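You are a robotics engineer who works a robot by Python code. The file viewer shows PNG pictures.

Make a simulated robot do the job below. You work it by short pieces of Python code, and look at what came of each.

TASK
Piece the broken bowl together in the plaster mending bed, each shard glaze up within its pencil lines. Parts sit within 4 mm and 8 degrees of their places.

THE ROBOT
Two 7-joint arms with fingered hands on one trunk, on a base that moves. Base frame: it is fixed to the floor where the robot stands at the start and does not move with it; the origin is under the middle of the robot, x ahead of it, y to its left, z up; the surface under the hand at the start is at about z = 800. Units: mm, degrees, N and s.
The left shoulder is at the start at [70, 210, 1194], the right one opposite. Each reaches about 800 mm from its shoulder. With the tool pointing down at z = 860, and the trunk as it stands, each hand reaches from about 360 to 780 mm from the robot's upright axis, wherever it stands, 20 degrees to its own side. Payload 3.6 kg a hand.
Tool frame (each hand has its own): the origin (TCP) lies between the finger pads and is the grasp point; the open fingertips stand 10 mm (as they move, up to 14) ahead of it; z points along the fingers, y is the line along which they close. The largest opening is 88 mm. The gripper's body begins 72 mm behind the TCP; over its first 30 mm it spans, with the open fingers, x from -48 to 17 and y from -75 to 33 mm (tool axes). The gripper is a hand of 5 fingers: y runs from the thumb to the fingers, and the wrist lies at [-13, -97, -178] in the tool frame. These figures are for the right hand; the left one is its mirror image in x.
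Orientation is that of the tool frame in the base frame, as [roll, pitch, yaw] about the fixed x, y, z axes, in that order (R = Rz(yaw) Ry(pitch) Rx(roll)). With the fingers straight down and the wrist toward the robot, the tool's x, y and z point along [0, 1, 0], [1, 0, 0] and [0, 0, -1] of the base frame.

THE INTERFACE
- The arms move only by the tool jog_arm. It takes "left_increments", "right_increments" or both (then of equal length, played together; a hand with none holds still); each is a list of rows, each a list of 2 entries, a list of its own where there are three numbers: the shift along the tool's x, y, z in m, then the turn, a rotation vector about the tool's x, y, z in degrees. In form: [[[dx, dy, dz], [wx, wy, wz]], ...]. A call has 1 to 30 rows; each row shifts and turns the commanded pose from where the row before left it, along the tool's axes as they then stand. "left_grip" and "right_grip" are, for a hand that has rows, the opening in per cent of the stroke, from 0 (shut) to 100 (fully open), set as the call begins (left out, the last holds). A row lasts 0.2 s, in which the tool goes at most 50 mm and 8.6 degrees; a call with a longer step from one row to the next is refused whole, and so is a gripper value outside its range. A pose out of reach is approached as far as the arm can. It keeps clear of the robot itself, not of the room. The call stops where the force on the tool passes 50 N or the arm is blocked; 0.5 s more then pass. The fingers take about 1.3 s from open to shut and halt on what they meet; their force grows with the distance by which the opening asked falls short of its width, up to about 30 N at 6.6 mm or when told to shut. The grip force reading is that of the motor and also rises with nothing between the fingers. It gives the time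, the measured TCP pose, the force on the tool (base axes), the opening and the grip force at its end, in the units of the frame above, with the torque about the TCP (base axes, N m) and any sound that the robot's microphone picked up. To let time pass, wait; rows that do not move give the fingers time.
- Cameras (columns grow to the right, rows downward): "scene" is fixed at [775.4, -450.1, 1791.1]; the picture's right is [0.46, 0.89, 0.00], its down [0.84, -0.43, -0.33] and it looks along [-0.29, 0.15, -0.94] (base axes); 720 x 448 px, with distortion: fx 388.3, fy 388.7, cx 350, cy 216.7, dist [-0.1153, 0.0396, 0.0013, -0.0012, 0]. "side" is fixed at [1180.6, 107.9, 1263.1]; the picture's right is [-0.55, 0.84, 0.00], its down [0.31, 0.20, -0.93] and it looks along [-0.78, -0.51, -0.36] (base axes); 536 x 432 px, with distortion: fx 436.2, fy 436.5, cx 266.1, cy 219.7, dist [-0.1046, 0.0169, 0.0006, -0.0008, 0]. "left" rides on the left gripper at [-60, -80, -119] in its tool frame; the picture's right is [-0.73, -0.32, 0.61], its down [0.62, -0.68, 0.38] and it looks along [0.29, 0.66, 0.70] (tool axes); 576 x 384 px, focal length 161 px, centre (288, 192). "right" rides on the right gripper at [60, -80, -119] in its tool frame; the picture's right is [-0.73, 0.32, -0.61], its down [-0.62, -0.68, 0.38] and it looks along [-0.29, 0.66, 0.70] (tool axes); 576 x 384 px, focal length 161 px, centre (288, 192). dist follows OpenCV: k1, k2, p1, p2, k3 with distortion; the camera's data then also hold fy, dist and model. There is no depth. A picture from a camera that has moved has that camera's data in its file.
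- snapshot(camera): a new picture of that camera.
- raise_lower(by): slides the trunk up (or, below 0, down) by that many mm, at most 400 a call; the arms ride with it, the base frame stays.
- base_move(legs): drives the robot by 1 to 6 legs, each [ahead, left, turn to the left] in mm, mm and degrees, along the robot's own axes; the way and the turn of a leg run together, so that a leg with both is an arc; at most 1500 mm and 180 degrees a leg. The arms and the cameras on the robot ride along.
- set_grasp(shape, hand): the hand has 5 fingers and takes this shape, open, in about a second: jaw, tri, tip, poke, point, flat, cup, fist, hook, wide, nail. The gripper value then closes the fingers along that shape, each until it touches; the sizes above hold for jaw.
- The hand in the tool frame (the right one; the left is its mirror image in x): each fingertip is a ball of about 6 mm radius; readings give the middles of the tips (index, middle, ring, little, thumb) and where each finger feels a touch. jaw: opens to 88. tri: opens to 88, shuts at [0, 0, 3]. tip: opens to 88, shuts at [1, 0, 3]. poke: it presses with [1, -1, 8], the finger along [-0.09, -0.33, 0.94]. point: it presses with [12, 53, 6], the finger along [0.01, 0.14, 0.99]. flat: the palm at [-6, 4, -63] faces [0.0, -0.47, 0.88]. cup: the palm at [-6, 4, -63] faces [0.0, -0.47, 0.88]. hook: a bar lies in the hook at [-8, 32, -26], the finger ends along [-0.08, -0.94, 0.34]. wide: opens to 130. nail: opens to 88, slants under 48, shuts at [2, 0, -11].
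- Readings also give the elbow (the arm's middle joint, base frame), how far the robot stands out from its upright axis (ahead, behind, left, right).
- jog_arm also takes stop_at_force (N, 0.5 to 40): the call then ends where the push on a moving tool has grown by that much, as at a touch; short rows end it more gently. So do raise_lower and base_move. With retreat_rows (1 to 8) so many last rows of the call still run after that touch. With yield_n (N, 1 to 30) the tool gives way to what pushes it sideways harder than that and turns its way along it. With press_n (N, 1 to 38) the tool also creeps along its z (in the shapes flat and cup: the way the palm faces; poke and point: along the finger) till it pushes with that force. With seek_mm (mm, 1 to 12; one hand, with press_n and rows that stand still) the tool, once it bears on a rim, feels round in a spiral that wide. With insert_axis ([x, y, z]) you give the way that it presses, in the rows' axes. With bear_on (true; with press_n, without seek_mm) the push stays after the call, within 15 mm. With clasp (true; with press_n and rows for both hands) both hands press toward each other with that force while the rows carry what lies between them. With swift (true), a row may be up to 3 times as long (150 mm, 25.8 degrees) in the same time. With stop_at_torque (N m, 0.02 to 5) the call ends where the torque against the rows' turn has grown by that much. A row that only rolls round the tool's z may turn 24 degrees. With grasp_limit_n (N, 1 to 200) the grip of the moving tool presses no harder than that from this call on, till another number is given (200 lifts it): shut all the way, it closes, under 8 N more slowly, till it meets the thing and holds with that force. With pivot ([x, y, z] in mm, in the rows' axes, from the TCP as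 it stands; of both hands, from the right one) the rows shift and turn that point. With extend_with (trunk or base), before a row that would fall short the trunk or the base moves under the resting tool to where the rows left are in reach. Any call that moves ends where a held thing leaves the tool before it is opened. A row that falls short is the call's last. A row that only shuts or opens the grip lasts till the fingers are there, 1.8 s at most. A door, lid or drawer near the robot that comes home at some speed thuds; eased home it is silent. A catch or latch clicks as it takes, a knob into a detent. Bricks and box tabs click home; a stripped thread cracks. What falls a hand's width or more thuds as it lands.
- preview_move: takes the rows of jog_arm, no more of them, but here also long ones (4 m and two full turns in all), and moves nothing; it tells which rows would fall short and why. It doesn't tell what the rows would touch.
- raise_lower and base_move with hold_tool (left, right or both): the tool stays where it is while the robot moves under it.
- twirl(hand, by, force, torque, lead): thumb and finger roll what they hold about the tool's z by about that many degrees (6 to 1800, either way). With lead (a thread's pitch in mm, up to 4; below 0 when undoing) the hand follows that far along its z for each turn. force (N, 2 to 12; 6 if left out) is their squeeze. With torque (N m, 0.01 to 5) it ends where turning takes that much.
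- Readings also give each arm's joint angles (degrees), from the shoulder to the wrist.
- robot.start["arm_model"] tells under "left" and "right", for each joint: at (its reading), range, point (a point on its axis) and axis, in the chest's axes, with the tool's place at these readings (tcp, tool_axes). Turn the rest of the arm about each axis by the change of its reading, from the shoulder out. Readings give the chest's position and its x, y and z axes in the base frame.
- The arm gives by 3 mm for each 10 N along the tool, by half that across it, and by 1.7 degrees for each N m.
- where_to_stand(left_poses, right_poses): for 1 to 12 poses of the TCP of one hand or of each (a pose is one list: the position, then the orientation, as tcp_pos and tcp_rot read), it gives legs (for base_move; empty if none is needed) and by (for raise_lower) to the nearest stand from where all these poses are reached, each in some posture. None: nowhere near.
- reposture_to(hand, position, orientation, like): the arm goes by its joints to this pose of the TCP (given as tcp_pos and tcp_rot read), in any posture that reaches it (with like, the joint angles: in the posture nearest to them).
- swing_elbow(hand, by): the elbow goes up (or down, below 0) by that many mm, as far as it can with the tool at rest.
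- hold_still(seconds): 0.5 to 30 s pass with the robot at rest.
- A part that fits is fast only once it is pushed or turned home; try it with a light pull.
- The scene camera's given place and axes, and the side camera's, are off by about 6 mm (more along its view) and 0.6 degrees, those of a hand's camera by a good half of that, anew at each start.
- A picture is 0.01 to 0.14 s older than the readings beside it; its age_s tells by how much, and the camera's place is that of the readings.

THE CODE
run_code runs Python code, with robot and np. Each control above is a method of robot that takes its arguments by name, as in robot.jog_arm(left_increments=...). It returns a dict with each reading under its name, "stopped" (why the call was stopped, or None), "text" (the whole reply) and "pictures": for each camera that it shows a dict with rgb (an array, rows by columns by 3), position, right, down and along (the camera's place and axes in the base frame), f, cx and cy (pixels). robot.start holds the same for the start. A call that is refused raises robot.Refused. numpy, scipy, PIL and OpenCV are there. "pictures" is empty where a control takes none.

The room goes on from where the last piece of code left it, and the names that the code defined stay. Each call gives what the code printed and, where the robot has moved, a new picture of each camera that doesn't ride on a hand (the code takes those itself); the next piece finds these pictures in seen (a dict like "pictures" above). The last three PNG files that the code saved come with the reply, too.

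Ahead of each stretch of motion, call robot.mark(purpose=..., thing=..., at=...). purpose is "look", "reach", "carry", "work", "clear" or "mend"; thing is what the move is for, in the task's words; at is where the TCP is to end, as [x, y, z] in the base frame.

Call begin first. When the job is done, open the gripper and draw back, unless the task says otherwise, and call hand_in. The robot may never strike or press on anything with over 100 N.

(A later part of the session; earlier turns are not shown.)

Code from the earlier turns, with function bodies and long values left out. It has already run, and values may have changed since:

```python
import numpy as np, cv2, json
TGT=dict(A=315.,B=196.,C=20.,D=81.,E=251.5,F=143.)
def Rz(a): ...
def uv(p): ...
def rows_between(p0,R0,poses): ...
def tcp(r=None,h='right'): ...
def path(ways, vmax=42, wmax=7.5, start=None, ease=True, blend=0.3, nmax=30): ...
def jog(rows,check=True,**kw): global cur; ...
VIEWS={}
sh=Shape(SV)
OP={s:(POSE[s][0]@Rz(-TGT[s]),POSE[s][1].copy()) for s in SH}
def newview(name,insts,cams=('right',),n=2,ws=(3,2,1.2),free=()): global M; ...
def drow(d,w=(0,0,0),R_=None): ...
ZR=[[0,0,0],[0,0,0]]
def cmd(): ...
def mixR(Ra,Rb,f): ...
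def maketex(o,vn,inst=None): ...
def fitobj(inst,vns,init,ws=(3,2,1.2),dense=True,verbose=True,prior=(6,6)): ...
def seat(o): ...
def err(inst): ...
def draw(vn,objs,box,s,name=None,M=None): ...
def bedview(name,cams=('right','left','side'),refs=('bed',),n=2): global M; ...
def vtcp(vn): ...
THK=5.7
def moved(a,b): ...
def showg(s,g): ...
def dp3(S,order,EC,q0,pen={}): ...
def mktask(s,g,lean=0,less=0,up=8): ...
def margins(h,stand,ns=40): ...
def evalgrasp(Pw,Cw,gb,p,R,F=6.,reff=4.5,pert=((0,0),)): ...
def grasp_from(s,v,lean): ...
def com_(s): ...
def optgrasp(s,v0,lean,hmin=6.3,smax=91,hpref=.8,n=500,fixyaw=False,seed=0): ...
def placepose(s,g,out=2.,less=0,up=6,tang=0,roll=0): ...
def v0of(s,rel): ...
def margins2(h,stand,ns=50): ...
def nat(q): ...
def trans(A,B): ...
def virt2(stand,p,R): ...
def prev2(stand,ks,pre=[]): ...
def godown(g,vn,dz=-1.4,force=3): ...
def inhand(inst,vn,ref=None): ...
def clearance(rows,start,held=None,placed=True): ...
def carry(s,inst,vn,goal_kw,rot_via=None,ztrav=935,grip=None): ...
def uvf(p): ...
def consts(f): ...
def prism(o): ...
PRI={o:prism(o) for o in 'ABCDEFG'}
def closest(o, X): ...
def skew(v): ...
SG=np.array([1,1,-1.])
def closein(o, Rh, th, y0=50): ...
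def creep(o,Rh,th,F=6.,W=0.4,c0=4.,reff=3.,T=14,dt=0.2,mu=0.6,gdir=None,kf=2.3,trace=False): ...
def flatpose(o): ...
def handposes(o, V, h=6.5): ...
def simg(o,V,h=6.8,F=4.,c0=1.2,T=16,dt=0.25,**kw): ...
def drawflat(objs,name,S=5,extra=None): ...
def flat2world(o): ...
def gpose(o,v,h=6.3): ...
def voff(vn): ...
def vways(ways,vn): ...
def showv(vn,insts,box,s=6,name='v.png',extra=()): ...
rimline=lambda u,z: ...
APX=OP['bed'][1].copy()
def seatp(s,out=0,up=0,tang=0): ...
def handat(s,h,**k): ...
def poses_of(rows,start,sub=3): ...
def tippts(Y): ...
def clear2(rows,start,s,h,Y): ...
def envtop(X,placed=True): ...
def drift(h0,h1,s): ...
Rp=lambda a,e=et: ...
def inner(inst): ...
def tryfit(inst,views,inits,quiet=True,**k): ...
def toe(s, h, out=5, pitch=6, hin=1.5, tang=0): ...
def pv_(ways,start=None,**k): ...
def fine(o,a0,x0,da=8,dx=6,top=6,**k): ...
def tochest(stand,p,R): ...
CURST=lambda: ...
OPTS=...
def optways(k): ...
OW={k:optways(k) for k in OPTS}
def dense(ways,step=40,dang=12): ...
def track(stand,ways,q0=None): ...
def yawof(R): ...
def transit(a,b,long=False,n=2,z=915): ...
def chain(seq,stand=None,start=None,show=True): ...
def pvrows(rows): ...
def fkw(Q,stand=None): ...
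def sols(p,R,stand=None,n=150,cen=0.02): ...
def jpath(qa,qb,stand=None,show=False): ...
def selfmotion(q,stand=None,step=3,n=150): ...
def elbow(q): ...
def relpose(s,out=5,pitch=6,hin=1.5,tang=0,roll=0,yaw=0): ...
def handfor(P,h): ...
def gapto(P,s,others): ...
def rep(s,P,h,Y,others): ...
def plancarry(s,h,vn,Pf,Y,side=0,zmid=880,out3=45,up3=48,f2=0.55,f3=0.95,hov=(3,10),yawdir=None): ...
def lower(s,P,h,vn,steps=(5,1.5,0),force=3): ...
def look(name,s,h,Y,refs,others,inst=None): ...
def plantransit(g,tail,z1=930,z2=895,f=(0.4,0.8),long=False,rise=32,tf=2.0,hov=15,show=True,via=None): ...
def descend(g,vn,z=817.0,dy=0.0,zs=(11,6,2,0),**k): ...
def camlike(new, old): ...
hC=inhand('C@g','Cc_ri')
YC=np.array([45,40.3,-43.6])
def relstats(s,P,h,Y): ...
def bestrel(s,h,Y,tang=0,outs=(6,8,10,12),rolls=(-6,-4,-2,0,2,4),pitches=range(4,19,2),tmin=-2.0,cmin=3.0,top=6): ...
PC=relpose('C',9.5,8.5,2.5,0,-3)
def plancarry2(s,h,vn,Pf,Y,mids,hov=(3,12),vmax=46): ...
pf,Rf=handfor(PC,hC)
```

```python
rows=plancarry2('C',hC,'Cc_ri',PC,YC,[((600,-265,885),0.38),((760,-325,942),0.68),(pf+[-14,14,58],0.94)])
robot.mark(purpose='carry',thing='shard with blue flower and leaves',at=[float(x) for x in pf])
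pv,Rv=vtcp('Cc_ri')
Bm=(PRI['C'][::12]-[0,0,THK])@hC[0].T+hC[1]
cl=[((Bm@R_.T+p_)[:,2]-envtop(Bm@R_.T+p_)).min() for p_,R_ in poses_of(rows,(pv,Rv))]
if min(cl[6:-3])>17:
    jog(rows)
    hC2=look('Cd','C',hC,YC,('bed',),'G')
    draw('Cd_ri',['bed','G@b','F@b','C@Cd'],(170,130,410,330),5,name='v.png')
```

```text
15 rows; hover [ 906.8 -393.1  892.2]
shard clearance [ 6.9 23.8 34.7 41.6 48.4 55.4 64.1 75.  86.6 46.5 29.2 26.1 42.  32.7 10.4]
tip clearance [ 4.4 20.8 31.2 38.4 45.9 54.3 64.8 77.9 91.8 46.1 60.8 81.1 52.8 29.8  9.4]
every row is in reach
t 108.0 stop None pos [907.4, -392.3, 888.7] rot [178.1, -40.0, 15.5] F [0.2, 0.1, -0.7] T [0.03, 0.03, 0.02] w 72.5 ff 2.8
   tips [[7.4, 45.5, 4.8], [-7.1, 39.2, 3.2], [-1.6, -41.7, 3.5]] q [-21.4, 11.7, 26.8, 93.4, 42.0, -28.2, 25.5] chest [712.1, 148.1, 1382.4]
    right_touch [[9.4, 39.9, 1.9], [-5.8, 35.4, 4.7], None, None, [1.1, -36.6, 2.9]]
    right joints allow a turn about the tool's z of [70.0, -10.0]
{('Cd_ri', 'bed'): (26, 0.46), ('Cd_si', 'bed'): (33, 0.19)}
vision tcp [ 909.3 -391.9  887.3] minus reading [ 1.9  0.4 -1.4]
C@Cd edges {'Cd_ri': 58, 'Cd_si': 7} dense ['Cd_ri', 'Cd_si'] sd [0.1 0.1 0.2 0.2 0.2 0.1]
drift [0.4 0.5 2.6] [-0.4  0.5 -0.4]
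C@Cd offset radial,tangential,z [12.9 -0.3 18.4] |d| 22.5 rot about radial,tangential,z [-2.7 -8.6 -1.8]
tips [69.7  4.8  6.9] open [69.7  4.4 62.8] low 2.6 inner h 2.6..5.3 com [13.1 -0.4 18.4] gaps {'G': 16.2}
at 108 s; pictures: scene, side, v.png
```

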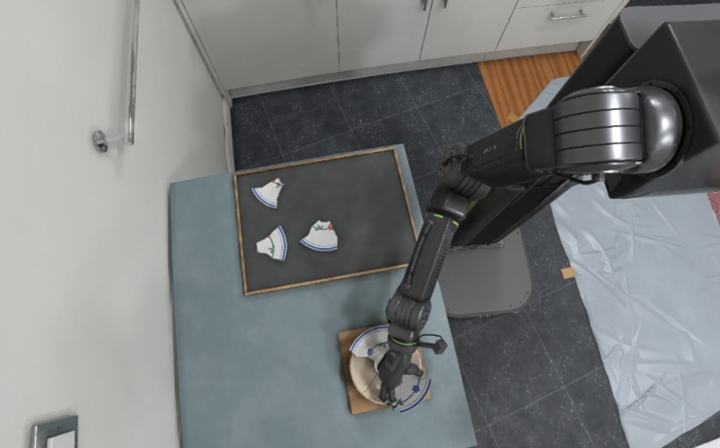

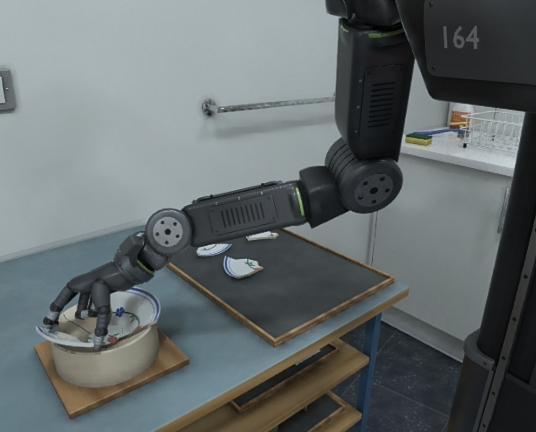

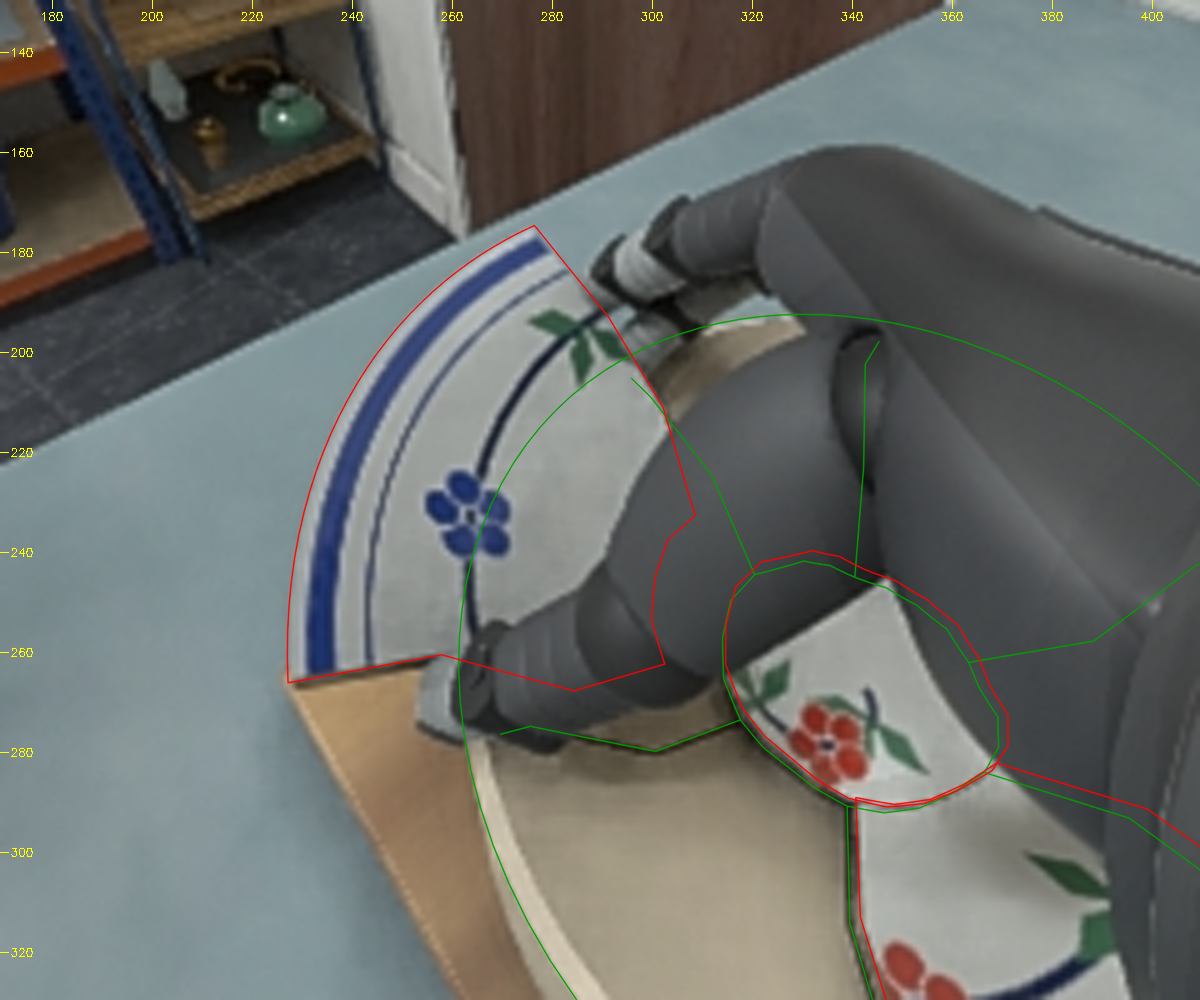

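```python
OP['F@b']=seatp('F',out=0.1,tang=0.6)
hC2=look('Ce','C',hC,YC,('bed','G@b','F@b'),'G')
draw('Ce_ri',['bed','G@b','F@b','C@Ce'],(210,160,430,380),5,name='v.png')
draw('Ce_si',['bed','G@b','C@Ce'],(20,270,180,390),7,name='v2.png')
print(cmd()[0])
```

```text
{('Ce_ri', 'bed'): (22, 0.54), ('Ce_ri', 'G@b'): (12, 0.23), ('Ce_si', 'bed'): (33, 0.19), ('Ce_si', 'F@b'): (15, 0.08)}
vision tcp [ 909.1 -391.9  887.7] minus reading [ 1.7  0.4 -1. ]
C@Ce edges {'Ce_ri': 57, 'Ce_si': 7} dense ['Ce_ri', 'Ce_si'] sd [0.1 0.1 0.2 0.2 0.2 0.1]
drift [0.3 0.7 3. ] [-0.6  0.3 -0.5]
C@Ce offset radial,tangential,z [12.9 -0.4 18.4] |d| 22.5 rot about radial,tangential,z [-2.8 -8.5 -1.8]
tips [70.1  5.3  7.3] open [70.1  4.8 63.2] low 2.9 inner h 2.9..5.6 com [13.  -0.5 18.5] gaps {'G': 16.0}
[ 907.5 -392.2  888.3]
at 108 s; pictures: scene, side, v.png, v2.png
```

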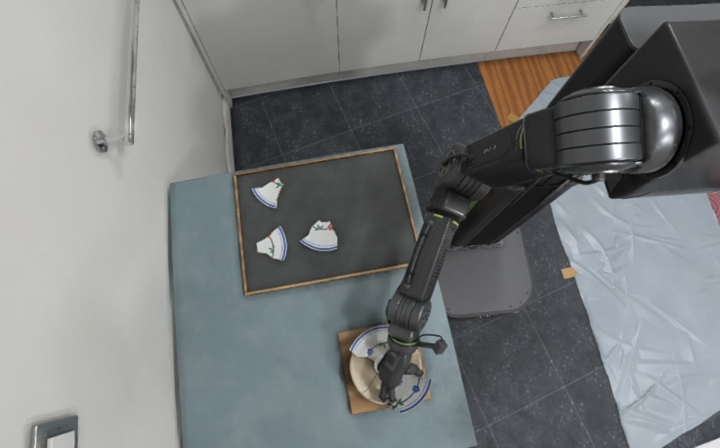

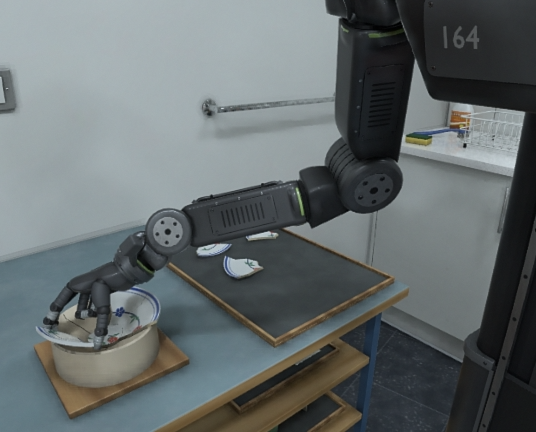

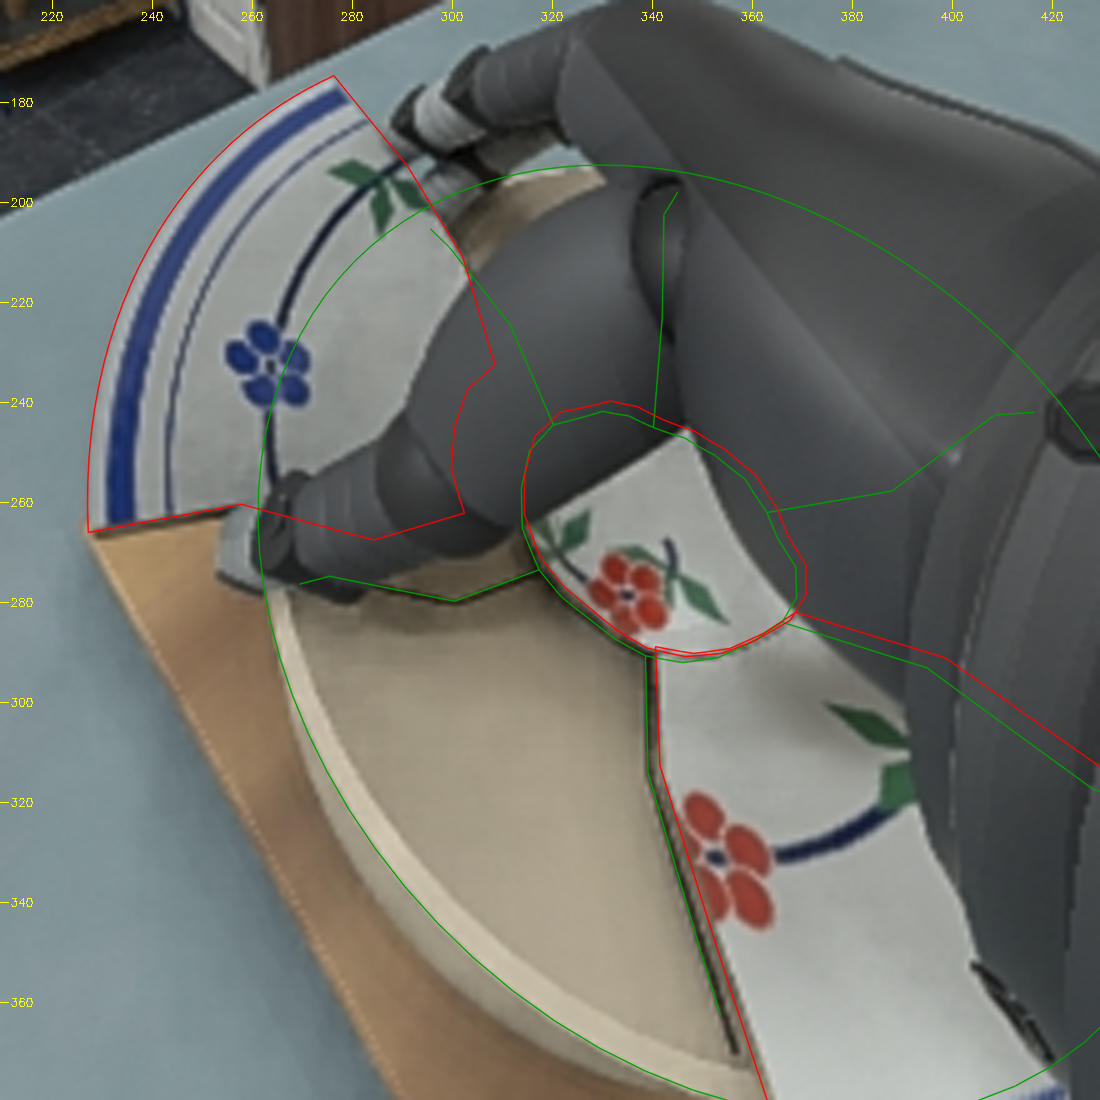

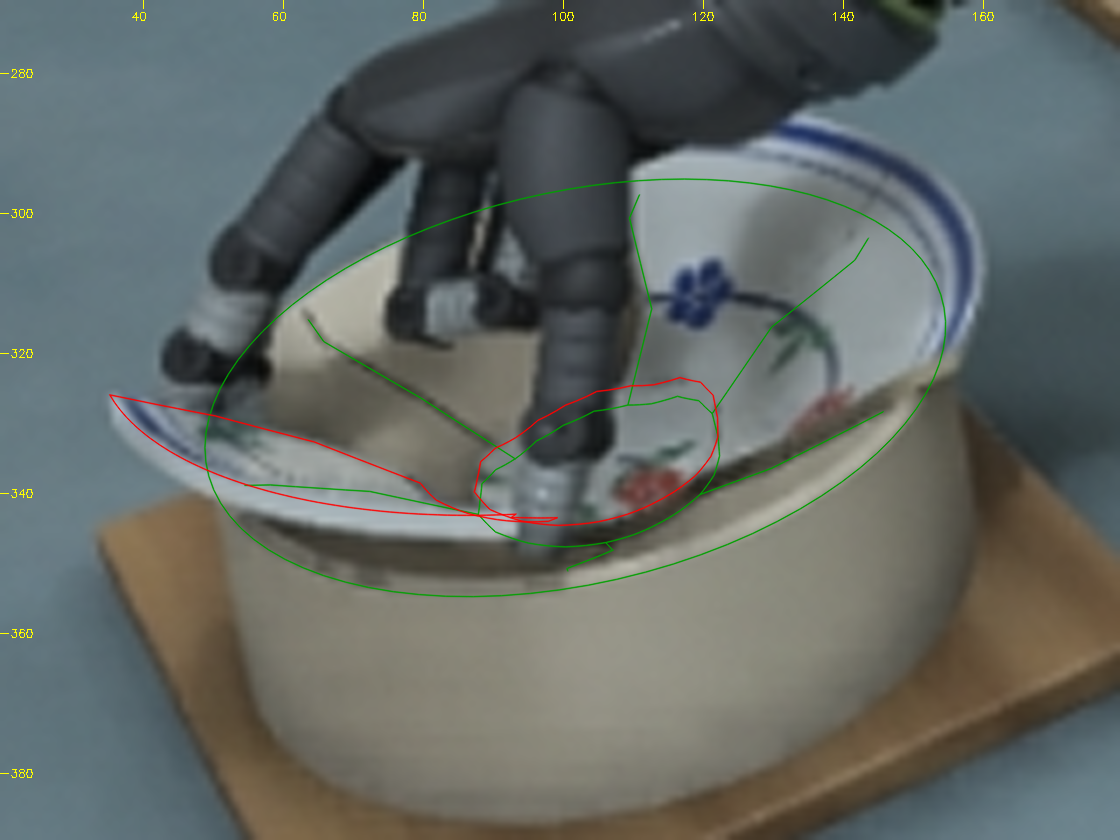

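```python
YC=np.array([45.2,39.6,-42.5])
L=bestrel('C',hC2,YC,outs=(6,7,8,9),pitches=range(4,11,1),rolls=(-4,-3,-2,-1),tmin=-1.5)
PC=relpose('C',7.5,7,2.3,0,-2.5); rep('C',PC,hC2,YC,'G')
```

```text
out,pitch,hin,roll (9, 4, 2.5, -4) tips -1.1 low 1.7 hi 4.7 com [ 7.1  0.2 10.4] drop 6.1
out,pitch,hin,roll (9, 5, 2.5, -3) tips -1.3 low 1.9 hi 4.3 com [ 6.6  0.2 10.9] drop 6.9
out,pitch,hin,roll (8, 5, 2.5, -4) tips -1.2 low 1.6 hi 4.6 com [ 5.6  0.2 10.4] drop 7.0
out,pitch,hin,roll (6, 6, 2.5, -3) tips -1.5 low 1.7 hi 4.0 com [3.2 0.2 9.7] drop 7.7
out,pitch,hin,roll (9, 5, 2.5, -4) tips -0.5 low 1.6 hi 4.7 com [ 6.6  0.2 11. ] drop 7.0
out,pitch,hin,roll (7, 6, 2.5, -3) tips -1.3 low 1.8 hi 4.1 com [ 4.2  0.2 10.3] drop 7.7
tips [ 5.9 -0.3  1.2] open [ 6.  -1.4  0.3] low 1.7 inner h 1.7..3.9 com [ 4.2  0.2 10.9] gaps {'G': 6.1}
at 108 s; pictures: none, as the robot has not moved
```

```python
pf,Rf=handfor(PC,hC2); pv,Rv=vtcp('Ce_ri')
ways=[(pv+(pf-pv)*0.6+[0,0,1.5],Rf),(pf+[0,0,0.8],Rf),(pf,Rf)]
jog(rows_between(*cmd(),vways(ways,'Ce_ri')),stop_at_force=3)
hC3=look('Cf','C',hC2,YC,('bed','G@b','F@b'),'G')
draw('Cf_ri',['bed','G@b','F@b','C@Cf'],(210,160,430,380),5,name='v.png')
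```

```text
t 109.2 stop None pos [898.2, -394.7, 881.0] rot [178.6, -38.3, 15.5] F [0.3, 0.2, -0.1] T [0.02, -0.03, -0.01] w 72.7 ff 2.9
   tips [[7.4, 45.5, 4.8], [-7.1, 39.2, 3.2], [0.8, -42.5, 3.9]] q [-22.0, 12.5, 26.8, 92.4, 42.0, -28.4, 25.0] chest [712.1, 148.0, 1382.4]
    right_touch [[9.1, 40.3, 2.3], [-4.7, 36.1, 5.0], None, None, [1.2, -37.1, 3.0]]
    right joints allow a turn about the tool's z of [70.0, -10.0]
{('Cf_ri', 'bed'): (23, 0.23), ('Cf_ri', 'F@b'): (21, 0.4), ('Cf_si', 'bed'): (28, 0.2), ('Cf_si', 'G@b'): (14, 0.59), ('Cf_si', 'F@b'): (16, 0.09)}
vision tcp [ 900.1 -393.7  880.6] minus reading [ 1.9  1.  -0.4]
C@Cf edges {'Cf_ri': 59, 'Cf_si': 7} dense ['Cf_ri', 'Cf_si'] sd [0.1 0.1 0.2 0.2 0.2 0.1]
drift [ 0.5 -0.2 -0.3] [ 0.4 -0.   0.5]
C@Cf offset radial,tangential,z [ 4.   1.1 11.8] |d| 12.5 rot about radial,tangential,z [-1.7 -6.9 -1.6]
tips [6.5 0.7 1.3] open [ 6.6 -0.3  0.5] low 2.4 inner h 2.4..5.2 com [ 4.1  1.1 11.8] gaps {'G': 5.6}
at 109 s; pictures: scene, side, v.png
```

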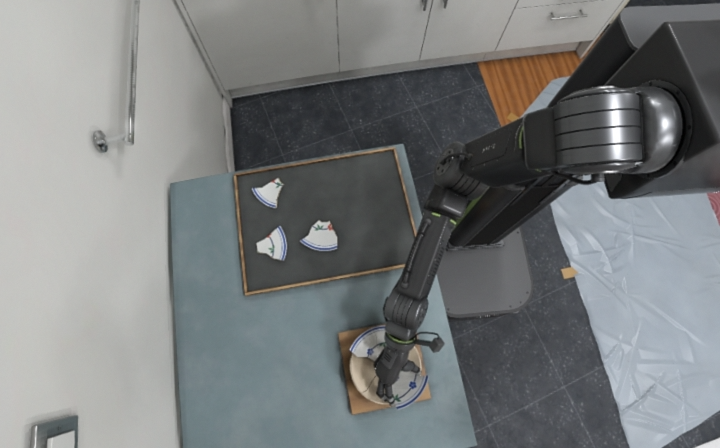

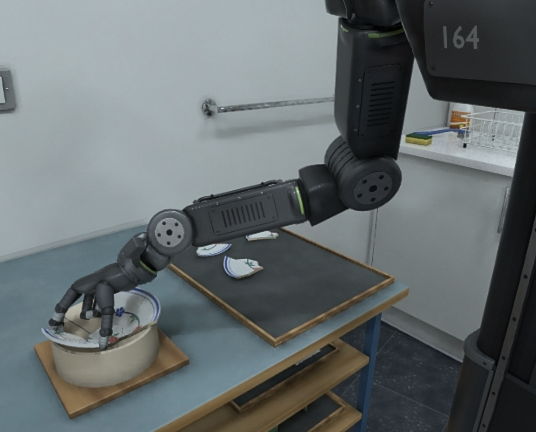

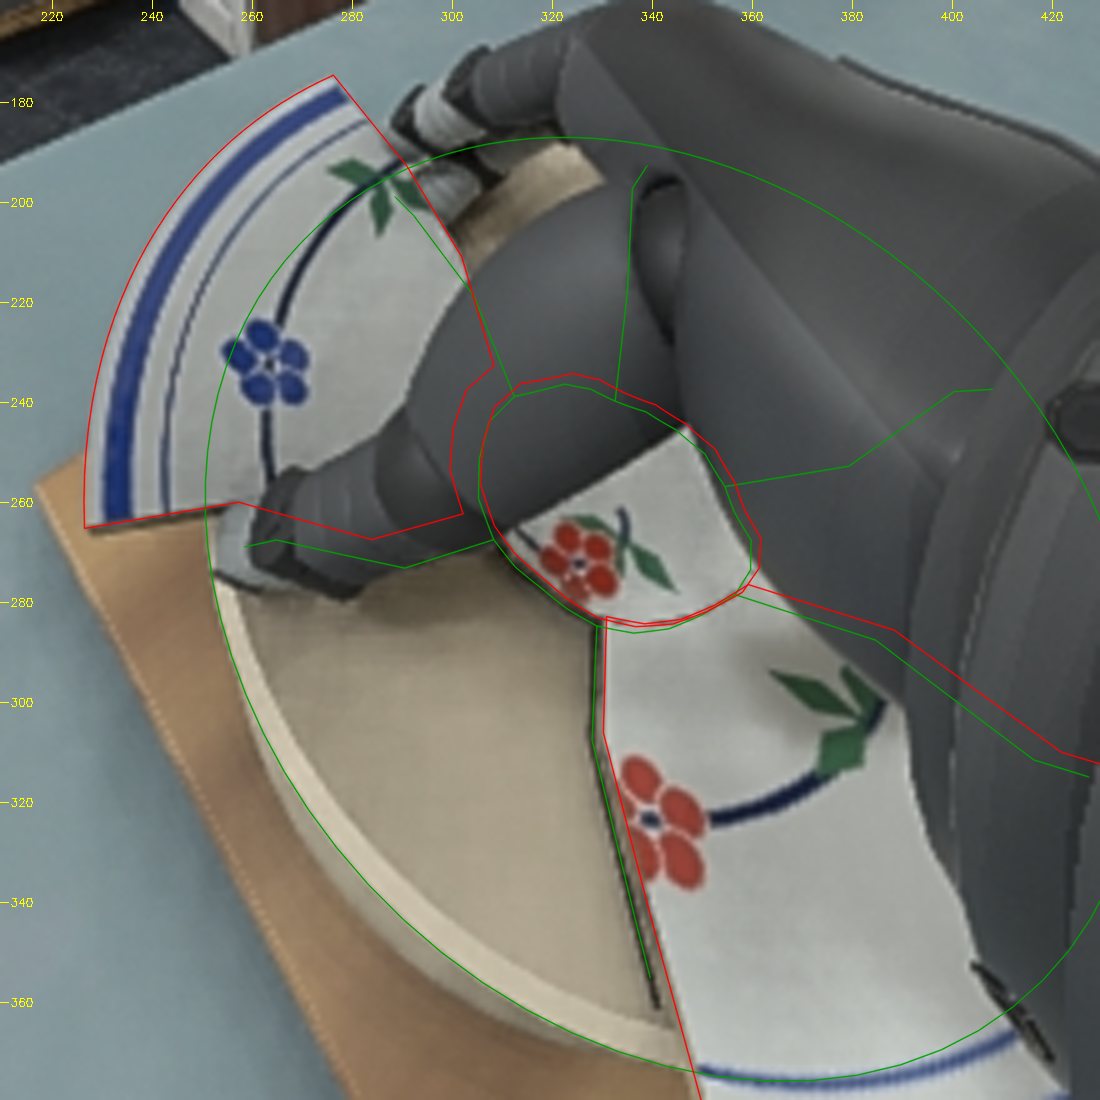

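```python
Q=Rz(TGT['C'])
jog([drow(-0.6*Q[:,1]+0.4*Q[:,0]+[0,0,-1.4])])
robot.mark(purpose='clear',thing='shard with blue flower and leaves',at=[float(x) for x in tcp()[0]])
jog([ZR,ZR],right_grip=100)
bedview('Cg',cams=('right','side'),refs=('bed','F@b'))
tryfit('C@b',['Cg_ri','Cg_si'],[seatp('C',out=o_,tang=t_) for o_ in (0,3,6) for t_ in (-1,1.5)]); inner('C@b')
fitobj('G@b2',['Cg_ri','Cg_si'],OP['G@b']); err('G@b2')
draw('Cg_ri',['bed','G@b2','F@b','C@b'],(210,160,430,380),5,name='v.png')
```

```text
t 109.9 stop None pos [898.7, -394.5, 880.6] rot [178.6, -38.3, 15.5] F [-0.3, 0.9, 1.0] T [0.08, 0.02, 0.02] w 70.3 ff 2.8
   tips [[7.4, 45.5, 4.8], [-7.1, 39.2, 3.2], [0.7, -42.7, 1.8]] q [-21.8, 12.6, 26.6, 92.1, 42.2, -28.3, 25.0] chest [712.0, 148.2, 1382.4]
    right_touch [[9.2, 39.3, 1.9], [-4.7, 36.3, 4.9], None, None, [-0.7, -39.6, 4.2]]
    right joints allow a turn about the tool's z of [70.0, -10.0]
t 112.0 stop None pos [897.8, -392.2, 880.7] rot [178.3, -38.1, 15.6] F [-4.2, 6.2, 4.5] T [-0.19, 0.02, -0.16] w 81.6 ff 0.1
   tips [[7.0, 47.7, 2.5], [-7.1, 48.8, 2.4], [0.1, -51.2, 0.7]] q [-21.9, 12.1, 26.8, 92.3, 41.6, -28.1, 25.0] chest [710.3, 150.3, 1382.6]
    left_mean force [0.06, 0.05, 0.15]
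    right_mean force [-2.3, 2.13, 3.53]
    right_touch [None, [-10.3, 52.1, 10.1], None, None, None]
    right joints allow a turn about the tool's z of [70.0, -10.0]
{('Cg_ri', 'bed'): (24, 0.19), ('Cg_ri', 'F@b'): (20, 0.4), ('Cg_si', 'bed'): (28, 0.23), ('Cg_si', 'F@b'): (16, 0.12)}
vision tcp [ 899.2 -391.3  880.3] minus reading [ 1.4  0.9 -0.4]
C@b edges {'Cg_ri': 59, 'Cg_si': 6} dense ['Cg_ri', 'Cg_si'] sd [0.1 0.1 0.2 0.2 0.2 0.1]
C@b offset radial,tangential,z [-0.1  0.6  0.3] |d| 0.7 rot about radial,tangential,z [ 0.1 -0.3  0.7]
inner dr -0.1 inner h 0.0 0.2 lowest 0.0
G@b2 edges {'Cg_ri': 12, 'Cg_si': 14} dense ['Cg_ri', 'Cg_si'] sd [0.1 0.2 0.4 0.6 0.9 0.5]
G@b2 offset xyz [0.3 0.5 0.3] rot [ 1.5 -0.2 -1.1]
at 112 s; pictures: scene, side, v.png
```

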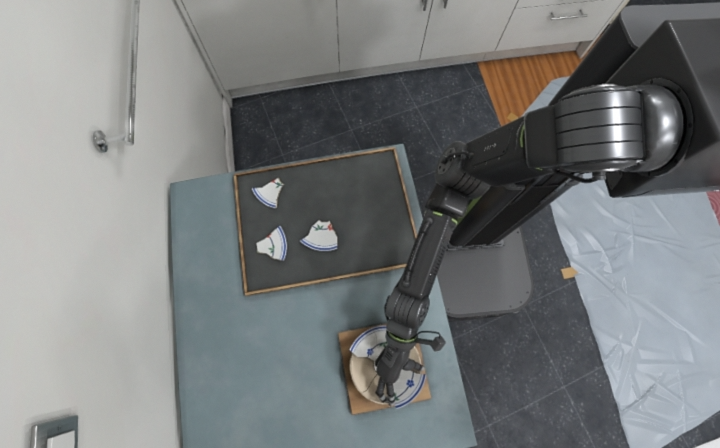

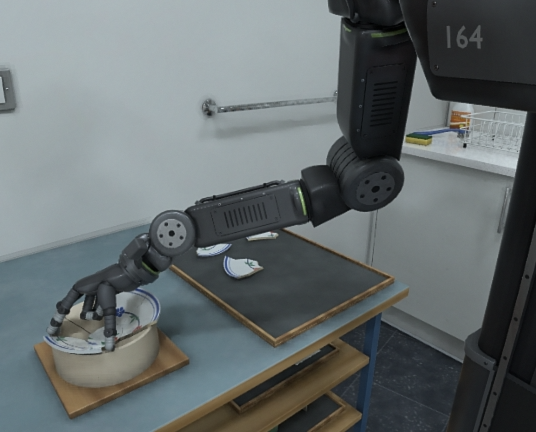

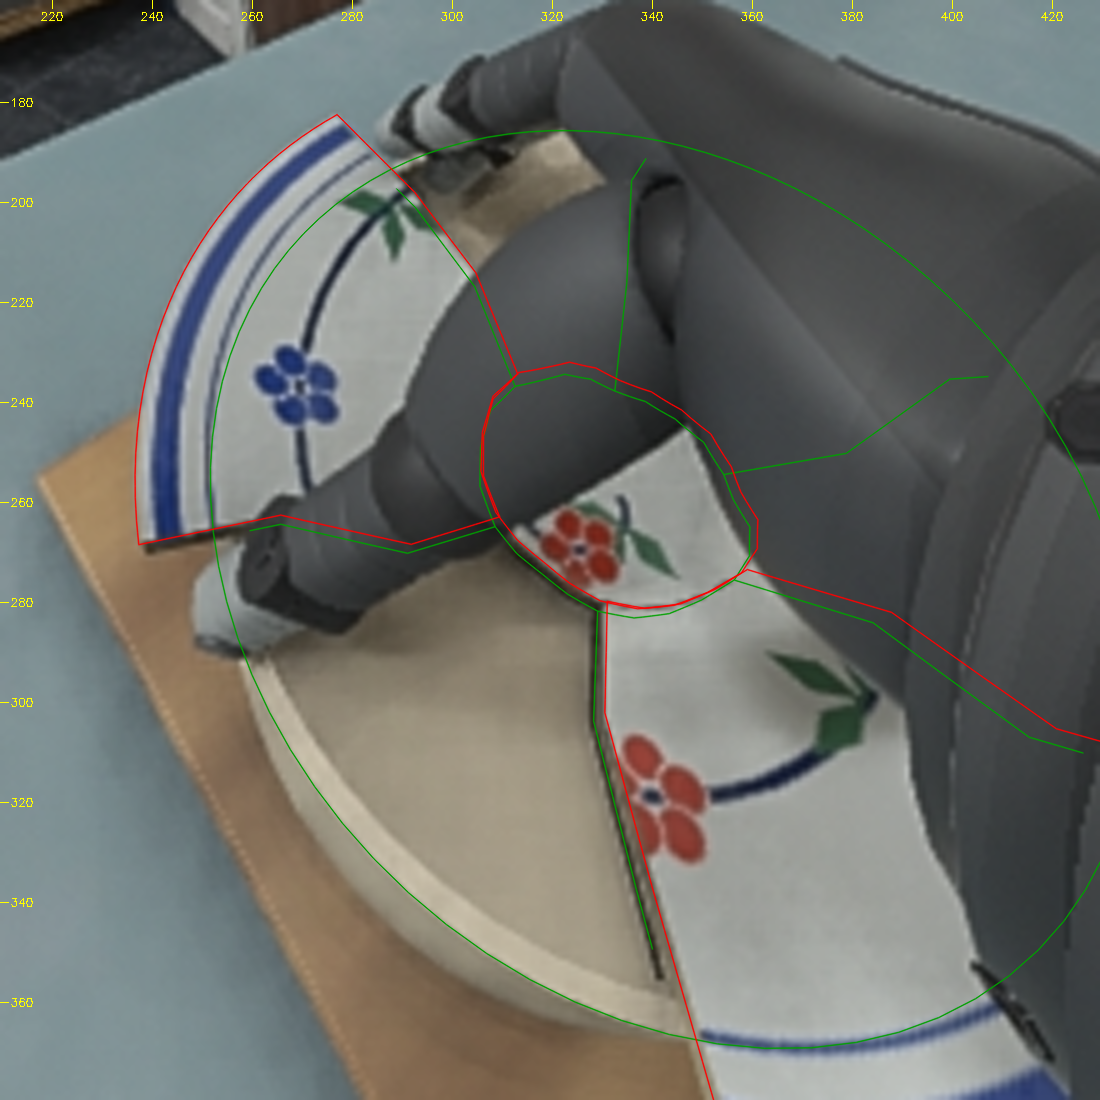

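```python
PLACED=['G','F','B','C']
OPTS['E-']=('E',[-97,-3,0,0]); OW['E-']=optways('E-'); gE=gpose(*OPTS['E-']); print(gE['Y'])
for f in [(0.35,0.75),(0.5,0.9)]:
    rows,t=plantransit(gE,OW['E-'][1:],f=f,z1=945,z2=900,rise=40,hov=16,tf=2.5)
```

```text
[ 44.5  43.4 -44. ]
13 rows every row is in reach 
 clearance [  8.4  33.1  50.1  51.5  47.3  46.5 106.4  97.1  84.5  70.4  55.4  35.2  15.7]
14 rows every row is in reach 
 clearance [  8.1  32.6  48.3  54.7  51.8  45.   47.6 102.4  95.7  83.4  69.5  54.8  34.8  15.7]
at 116 s; pictures: scene, side
```

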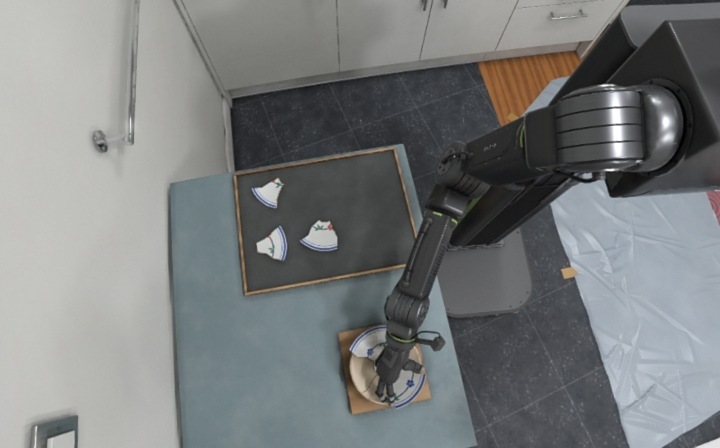

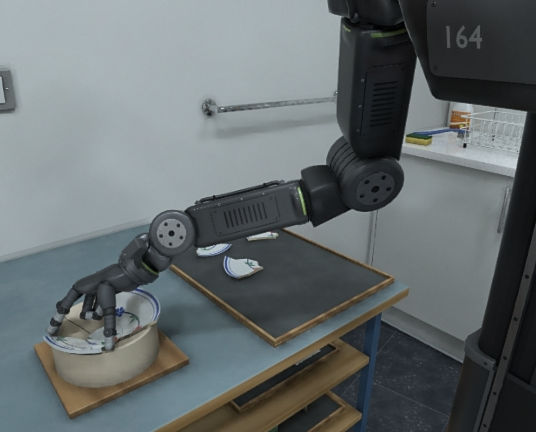

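```python
rows,t=plantransit(gE,OW['E-'][1:],f=(0.35,0.75),z1=945,z2=900,rise=40,hov=16,tf=2.5,show=False)
robot.mark(purpose='reach',thing='wide shard with red flower and leaves',at=[float(x) for x in gE['p']])
jog(rows)
newview('Ea',['E','A','D'],cams=('right',))
showv('Ea_ri',['E'],(170,130,350,290),s=6)
bedview('Es',cams=('side','scene'),refs=('bed',),n=3)
for o in 'GFBC':
    fitobj(o+'@s',['Es_si','Es_sc'],OP[o+'@b']); err(o+'@s')
```

```text
t 122.2 stop None pos [492.0, -397.6, 831.1] rot [-179.6, 0.1, -44.9] F [0.6, 0.3, 0.4] T [0.02, -0.01, 0.01] w 81.6 ff 0.1
   tips [[7.0, 47.7, 2.5], [-6.8, 49.7, 2.5], [0.1, -51.2, 0.7]] q [-42.1, 10.5, 45.0, 88.2, -1.9, -54.6, 82.5] chest [711.1, 145.8, 1382.4]
    right joints allow a turn about the tool's z of [40.0, -150.0]
{('Ea_ri', 'E'): (57, 0.1), ('Ea_ri', 'D'): (54, 0.1)}
vision tcp [ 493.1 -397.5  832.2] [-179.6    0.2  -45. ] vs reading [1.1 0.1 1.1]
{('Es_si', 'bed'): (53, 0.23), ('Es_sc', 'bed'): (63, 0.2)}
G@s edges {'Es_si': 20, 'Es_sc': 18} dense ['Es_si', 'Es_sc'] sd [0.2 0.1 0.2 0.4 0.7 0.7]
G@s offset xyz [-0.1  0.3  0.1] rot [ 0.7 -0.  -1.7]
F@s edges {'Es_si': 30, 'Es_sc': 6} dense ['Es_si', 'Es_sc'] sd [0.2 0.2 0.2 0.4 0.4 0.3]
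F@s offset radial,tangential,z [-0.4  5.1 -0.6] |d| 5.2 rot about radial,tangential,z [ 0.7 -1.9  3.9]
B@s edges {'Es_si': 40, 'Es_sc': 26} dense ['Es_si', 'Es_sc'] sd [0.1 0.2 0.1 0.4 0.5 0.5]
B@s offset radial,tangential,z [-0.6  0.7 -0. ] |d| 0.9 rot about radial,tangential,z [-0.4 -1.4  1.1]
C@s edges {'Es_si': 8, 'Es_sc': 31} dense ['Es_si', 'Es_sc'] sd [0.1 0.2 0.4 0.7 0.3 0.3]
C@s offset radial,tangential,z [-0.5  0.4 -0.3] |d| 0.7 rot about radial,tangential,z [-0.4 -0.   0.5]
at 123 s; pictures: scene, side, v.png
```

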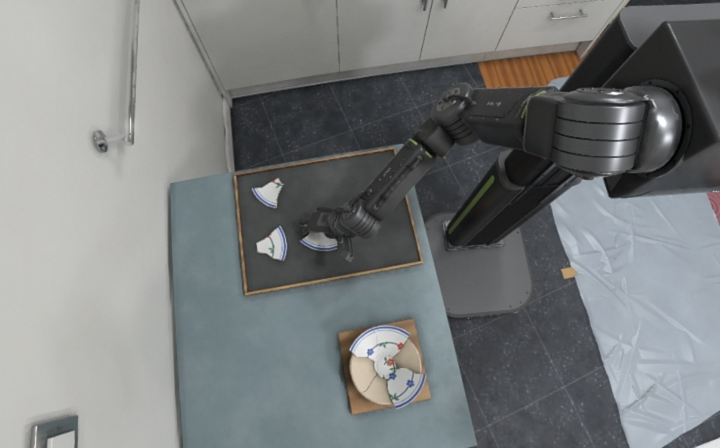

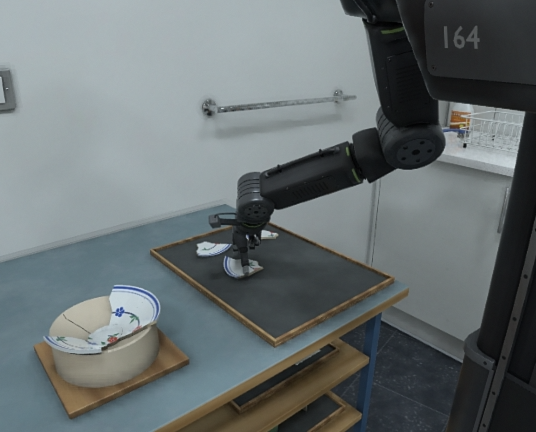

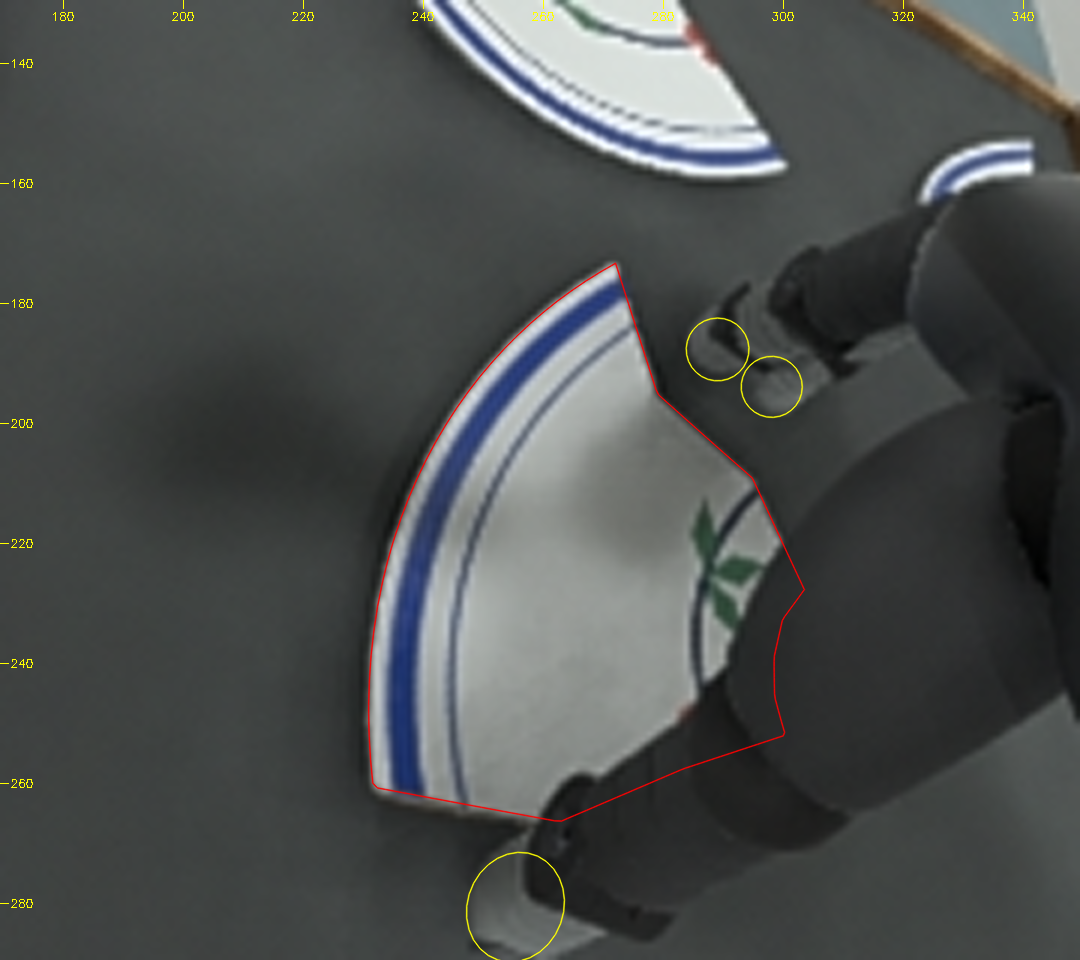

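```python
maketex('E','Ea_ri')
gE=gpose('E',[-97,-2,0,0]); print(gE['Y'])
descend(gE,'Ea_ri',z=816.7,dy=0.7)
newview('Eb',['E','D'],cams=('right',)); print(gE['p'])
print(VIEWS['Eb_ri']['state']['time'])
```

```text
[ 45.2  43.4 -44.3]
t 127.3 stop None pos [491.8, -399.5, 817.4] rot [179.9, 0.1, -45.4] F [-0.2, -0.6, 0.3] T [-0.01, 0.01, 0.01] w 81.6 ff 0.1
   tips [[7.0, 47.7, 2.5], [-6.8, 49.7, 2.5], [0.1, -51.2, 0.7]] q [-40.6, 11.1, 43.7, 84.6, -3.9, -52.8, 84.8] chest [710.1, 148.4, 1382.8]
    right joints allow a turn about the tool's z of [120.0, -140.0]
{('Eb_ri', 'E'): (45, 0.08), ('Eb_ri', 'D'): (55, 0.11)}
vision tcp [ 493.  -398.   817.1] [180.    0.1 -45.5] vs reading [ 1.2  1.5 -0.3]
[ 493.3 -397.2  817.9]
127.3
at 128 s; pictures: scene, side
```

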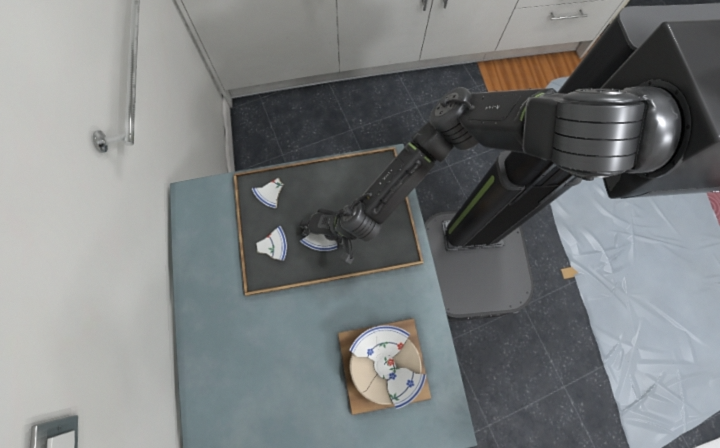

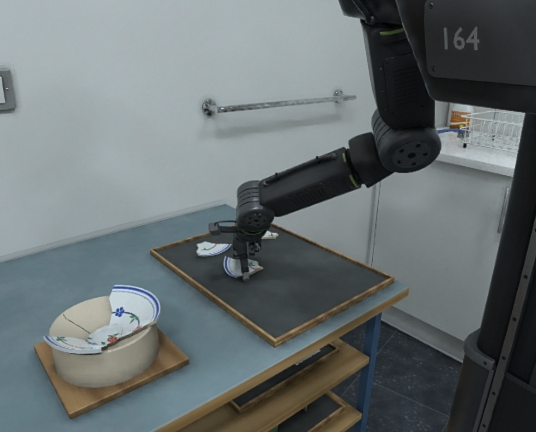

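```python
jog([drow([0,0,-0.2])]+[ZR]*2,right_grip=0,grasp_limit_n=3)
newview('Ec',['D'],cams=('right',))
print(VIEWS['Ec_ri']['d'],VIEWS['Eb_ri']['d'])
fitobj('E@g',['Ec_ri'],OP['E']); moved('E','E@g')
hE=inhand('E@g','Ec_ri'); print(hE[0]@com_('E')+hE[1])
showv('Ec_ri',['E@g'],(170,130,350,290),s=5)
```

```text
t 131.0 stop None pos [491.6, -399.6, 817.5] rot [179.9, 0.1, -45.4] F [-0.1, -0.1, 0.5] T [0.02, -0.01, 0.05] w 76.1 ff 3.2
   tips [[7.2, 44.7, 3.0], [-6.9, 42.6, 3.0], [0.4, -43.7, 2.8]] q [-40.6, 11.1, 43.7, 84.6, -3.8, -52.8, 84.8] chest [710.0, 148.4, 1382.7]
    left_mean force [0.24, -0.05, 0.12]
    right_mean force [-0.15, 0.2, 0.23]
    right_touch [[10.4, 40.4, 4.6], [-8.7, 39.0, 3.7], None, None, [1.8, -39.4, -0.2]]
    right joints allow a turn about the tool's z of [120.0, -140.0]
{('Ec_ri', 'D'): (54, 0.14)}
vision tcp [ 492.7 -398.2  817.1] [180.    0.1 -45.5] vs reading [ 1.1  1.4 -0.4]
[-0.8  1.1 -0.   0.   0.  -0. ] [-1.   1.1 -0.2  0.   0.  -0. ]
E@g edges {'Ec_ri': 45} dense ['Ec_ri'] sd [0.3 0.2 0.4 0.4 0.4 0.1]
moved (tool axes) [0.1 2.6 1. ] turn [-1.2 -0.1 -0.2]
[1.8 5.8 5. ]
at 131 s; pictures: scene, side, v.png
```

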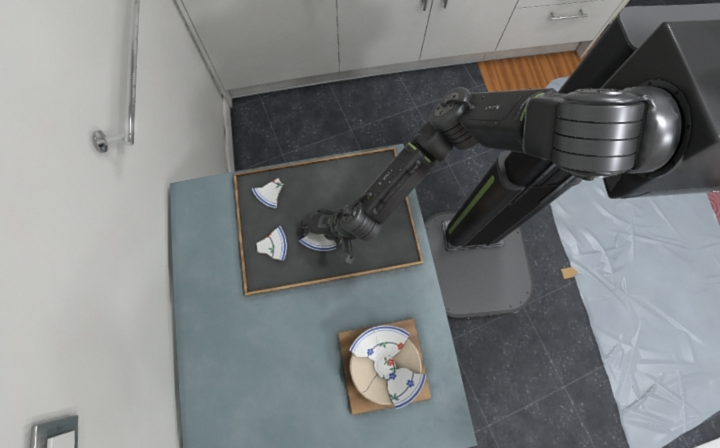

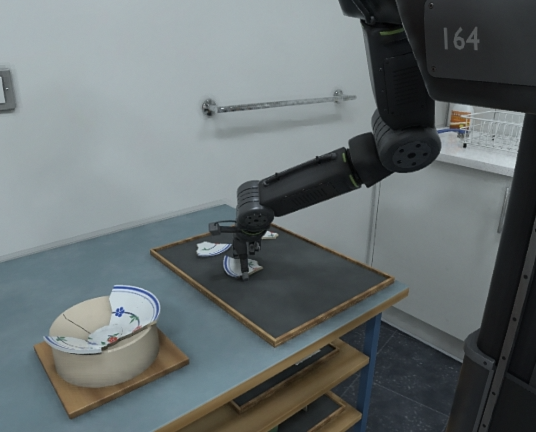

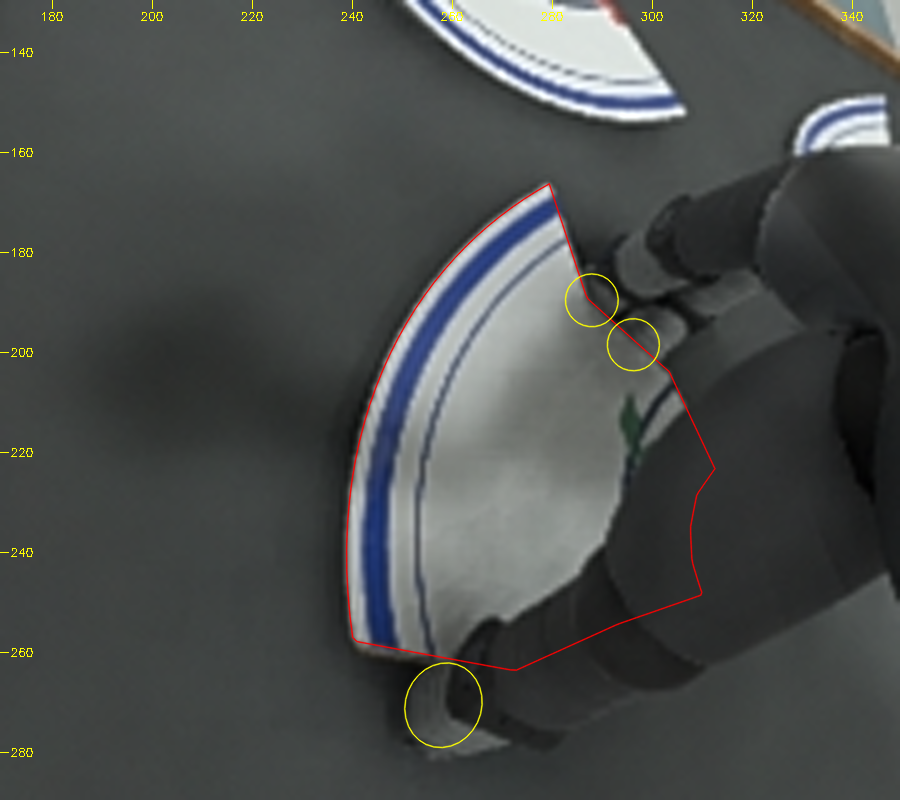

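```python
YE=np.array([44.7,42.6,-43.7])
OP['B@b']=seatp('B',out=0.0,tang=0.8); OP['C@b']=seatp('C',out=-0.1,tang=0.5)
L=bestrel('E',hE,YE,tang=1.0,outs=(7,8,10,12),rolls=(-8,-6,-4,-2,0),pitches=range(6,21,2),tmin=-1.0)
```

```text
at 131 s; pictures: none, as the robot has not moved
```

```python
for out,pitch,roll,hin in [(10,12,0,2),(12,14,0,2),(12,14,-4,2.5),(14,14,-4,2.5),(14,16,-4,2.5),(16,16,-4,2.5),(16,18,-3,2.5),(18,18,-3,2.5),(14,12,-6,3),(14,10,-6,4.5),(14,8,-6,6)]:
    print(out,pitch,roll,hin,end=': '); rep('E',relpose('E',out,pitch,hin,1.0,roll),hE,YE,'GB')
```

```text
10 12 0 2: tips [ 1.5 -5.  67.8] open [-3.3 -6.3 68.1] low 1.6 inner h 1.6..3.6 com [ 3.9  1.  15. ] gaps {'G': 9.5, 'B': 2.4}
12 14 0 2: tips [ 3.3 -3.7 70. ] open [-1.4 -4.9 70.4] low 1.6 inner h 1.6..3.8 com [ 4.7  1.  17.2] gaps {'G': 11.7, 'B': 3.1}
12 14 -4 2.5: tips [ 3.3 -0.5 67.9] open [ 2.3 -1.5 68.2] low 1.1 inner h 1.1..5.7 com [ 4.8  1.2 17.6] gaps {'G': 11.5, 'B': 5.1}
14 14 -4 2.5: tips [ 7.3 -0.3 69.2] open [ 2.5 -1.3 69.4] low 1.2 inner h 1.2..5.8 com [ 6.8  1.2 18.8] gaps {'G': 13.7, 'B': 5.4}
14 16 -4 2.5: tips [ 8.8  0.8 70.2] open [ 4.1 -0.2 70.5] low 1.1 inner h 1.1..5.9 com [ 5.6  1.2 19.8] gaps {'G': 13.6, 'B': 5.7}
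16 16 -4 2.5: tips [ 9.   1.  71.5] open [ 4.3 -0.  71.7] low 1.2 inner h 1.2..6.0 com [ 7.6  1.2 21. ] gaps {'G': 15.8, 'B': 6.0}
16 18 -3 2.5: tips [ 9.8  1.5 73.1] open [ 5.1  0.4 73.4] low 1.3 inner h 1.3..5.7 com [ 6.4  1.2 22. ] gaps {'G': 15.9, 'B': 6.0}
18 18 -3 2.5: tips [ 9.9  1.6 74.3] open [ 8.8  0.5 74.6] low 1.3 inner h 1.3..5.8 com [ 8.4  1.2 23.2] gaps {'G': 18.1, 'B': 6.3}
14 12 -6 3: tips [ 7.9  0.5 67.2] open [ 3.  -0.5 67.4] low 1.3 inner h 1.3..6.9 com [ 8.   1.3 18.2] gaps {'G': 13.9, 'B': 6.1}
14 10 -6 4.5: tips [ 7.8  0.8 67.5] open [ 5.1 -0.1 67.7] low 3.0 inner h 3.0..8.3 com [ 9.1  1.3 18.7] gaps {'G': 14.8, 'B': 6.8}
14 8 -6 6: tips [ 7.7  1.2 67.8] open [ 6.7  0.3 67.9] low 4.6 inner h 4.6..9.8 com [10.2  1.3 19.1] gaps {'G': 15.8, 'B': 7.5}
at 131 s; pictures: none, as the robot has not moved
```

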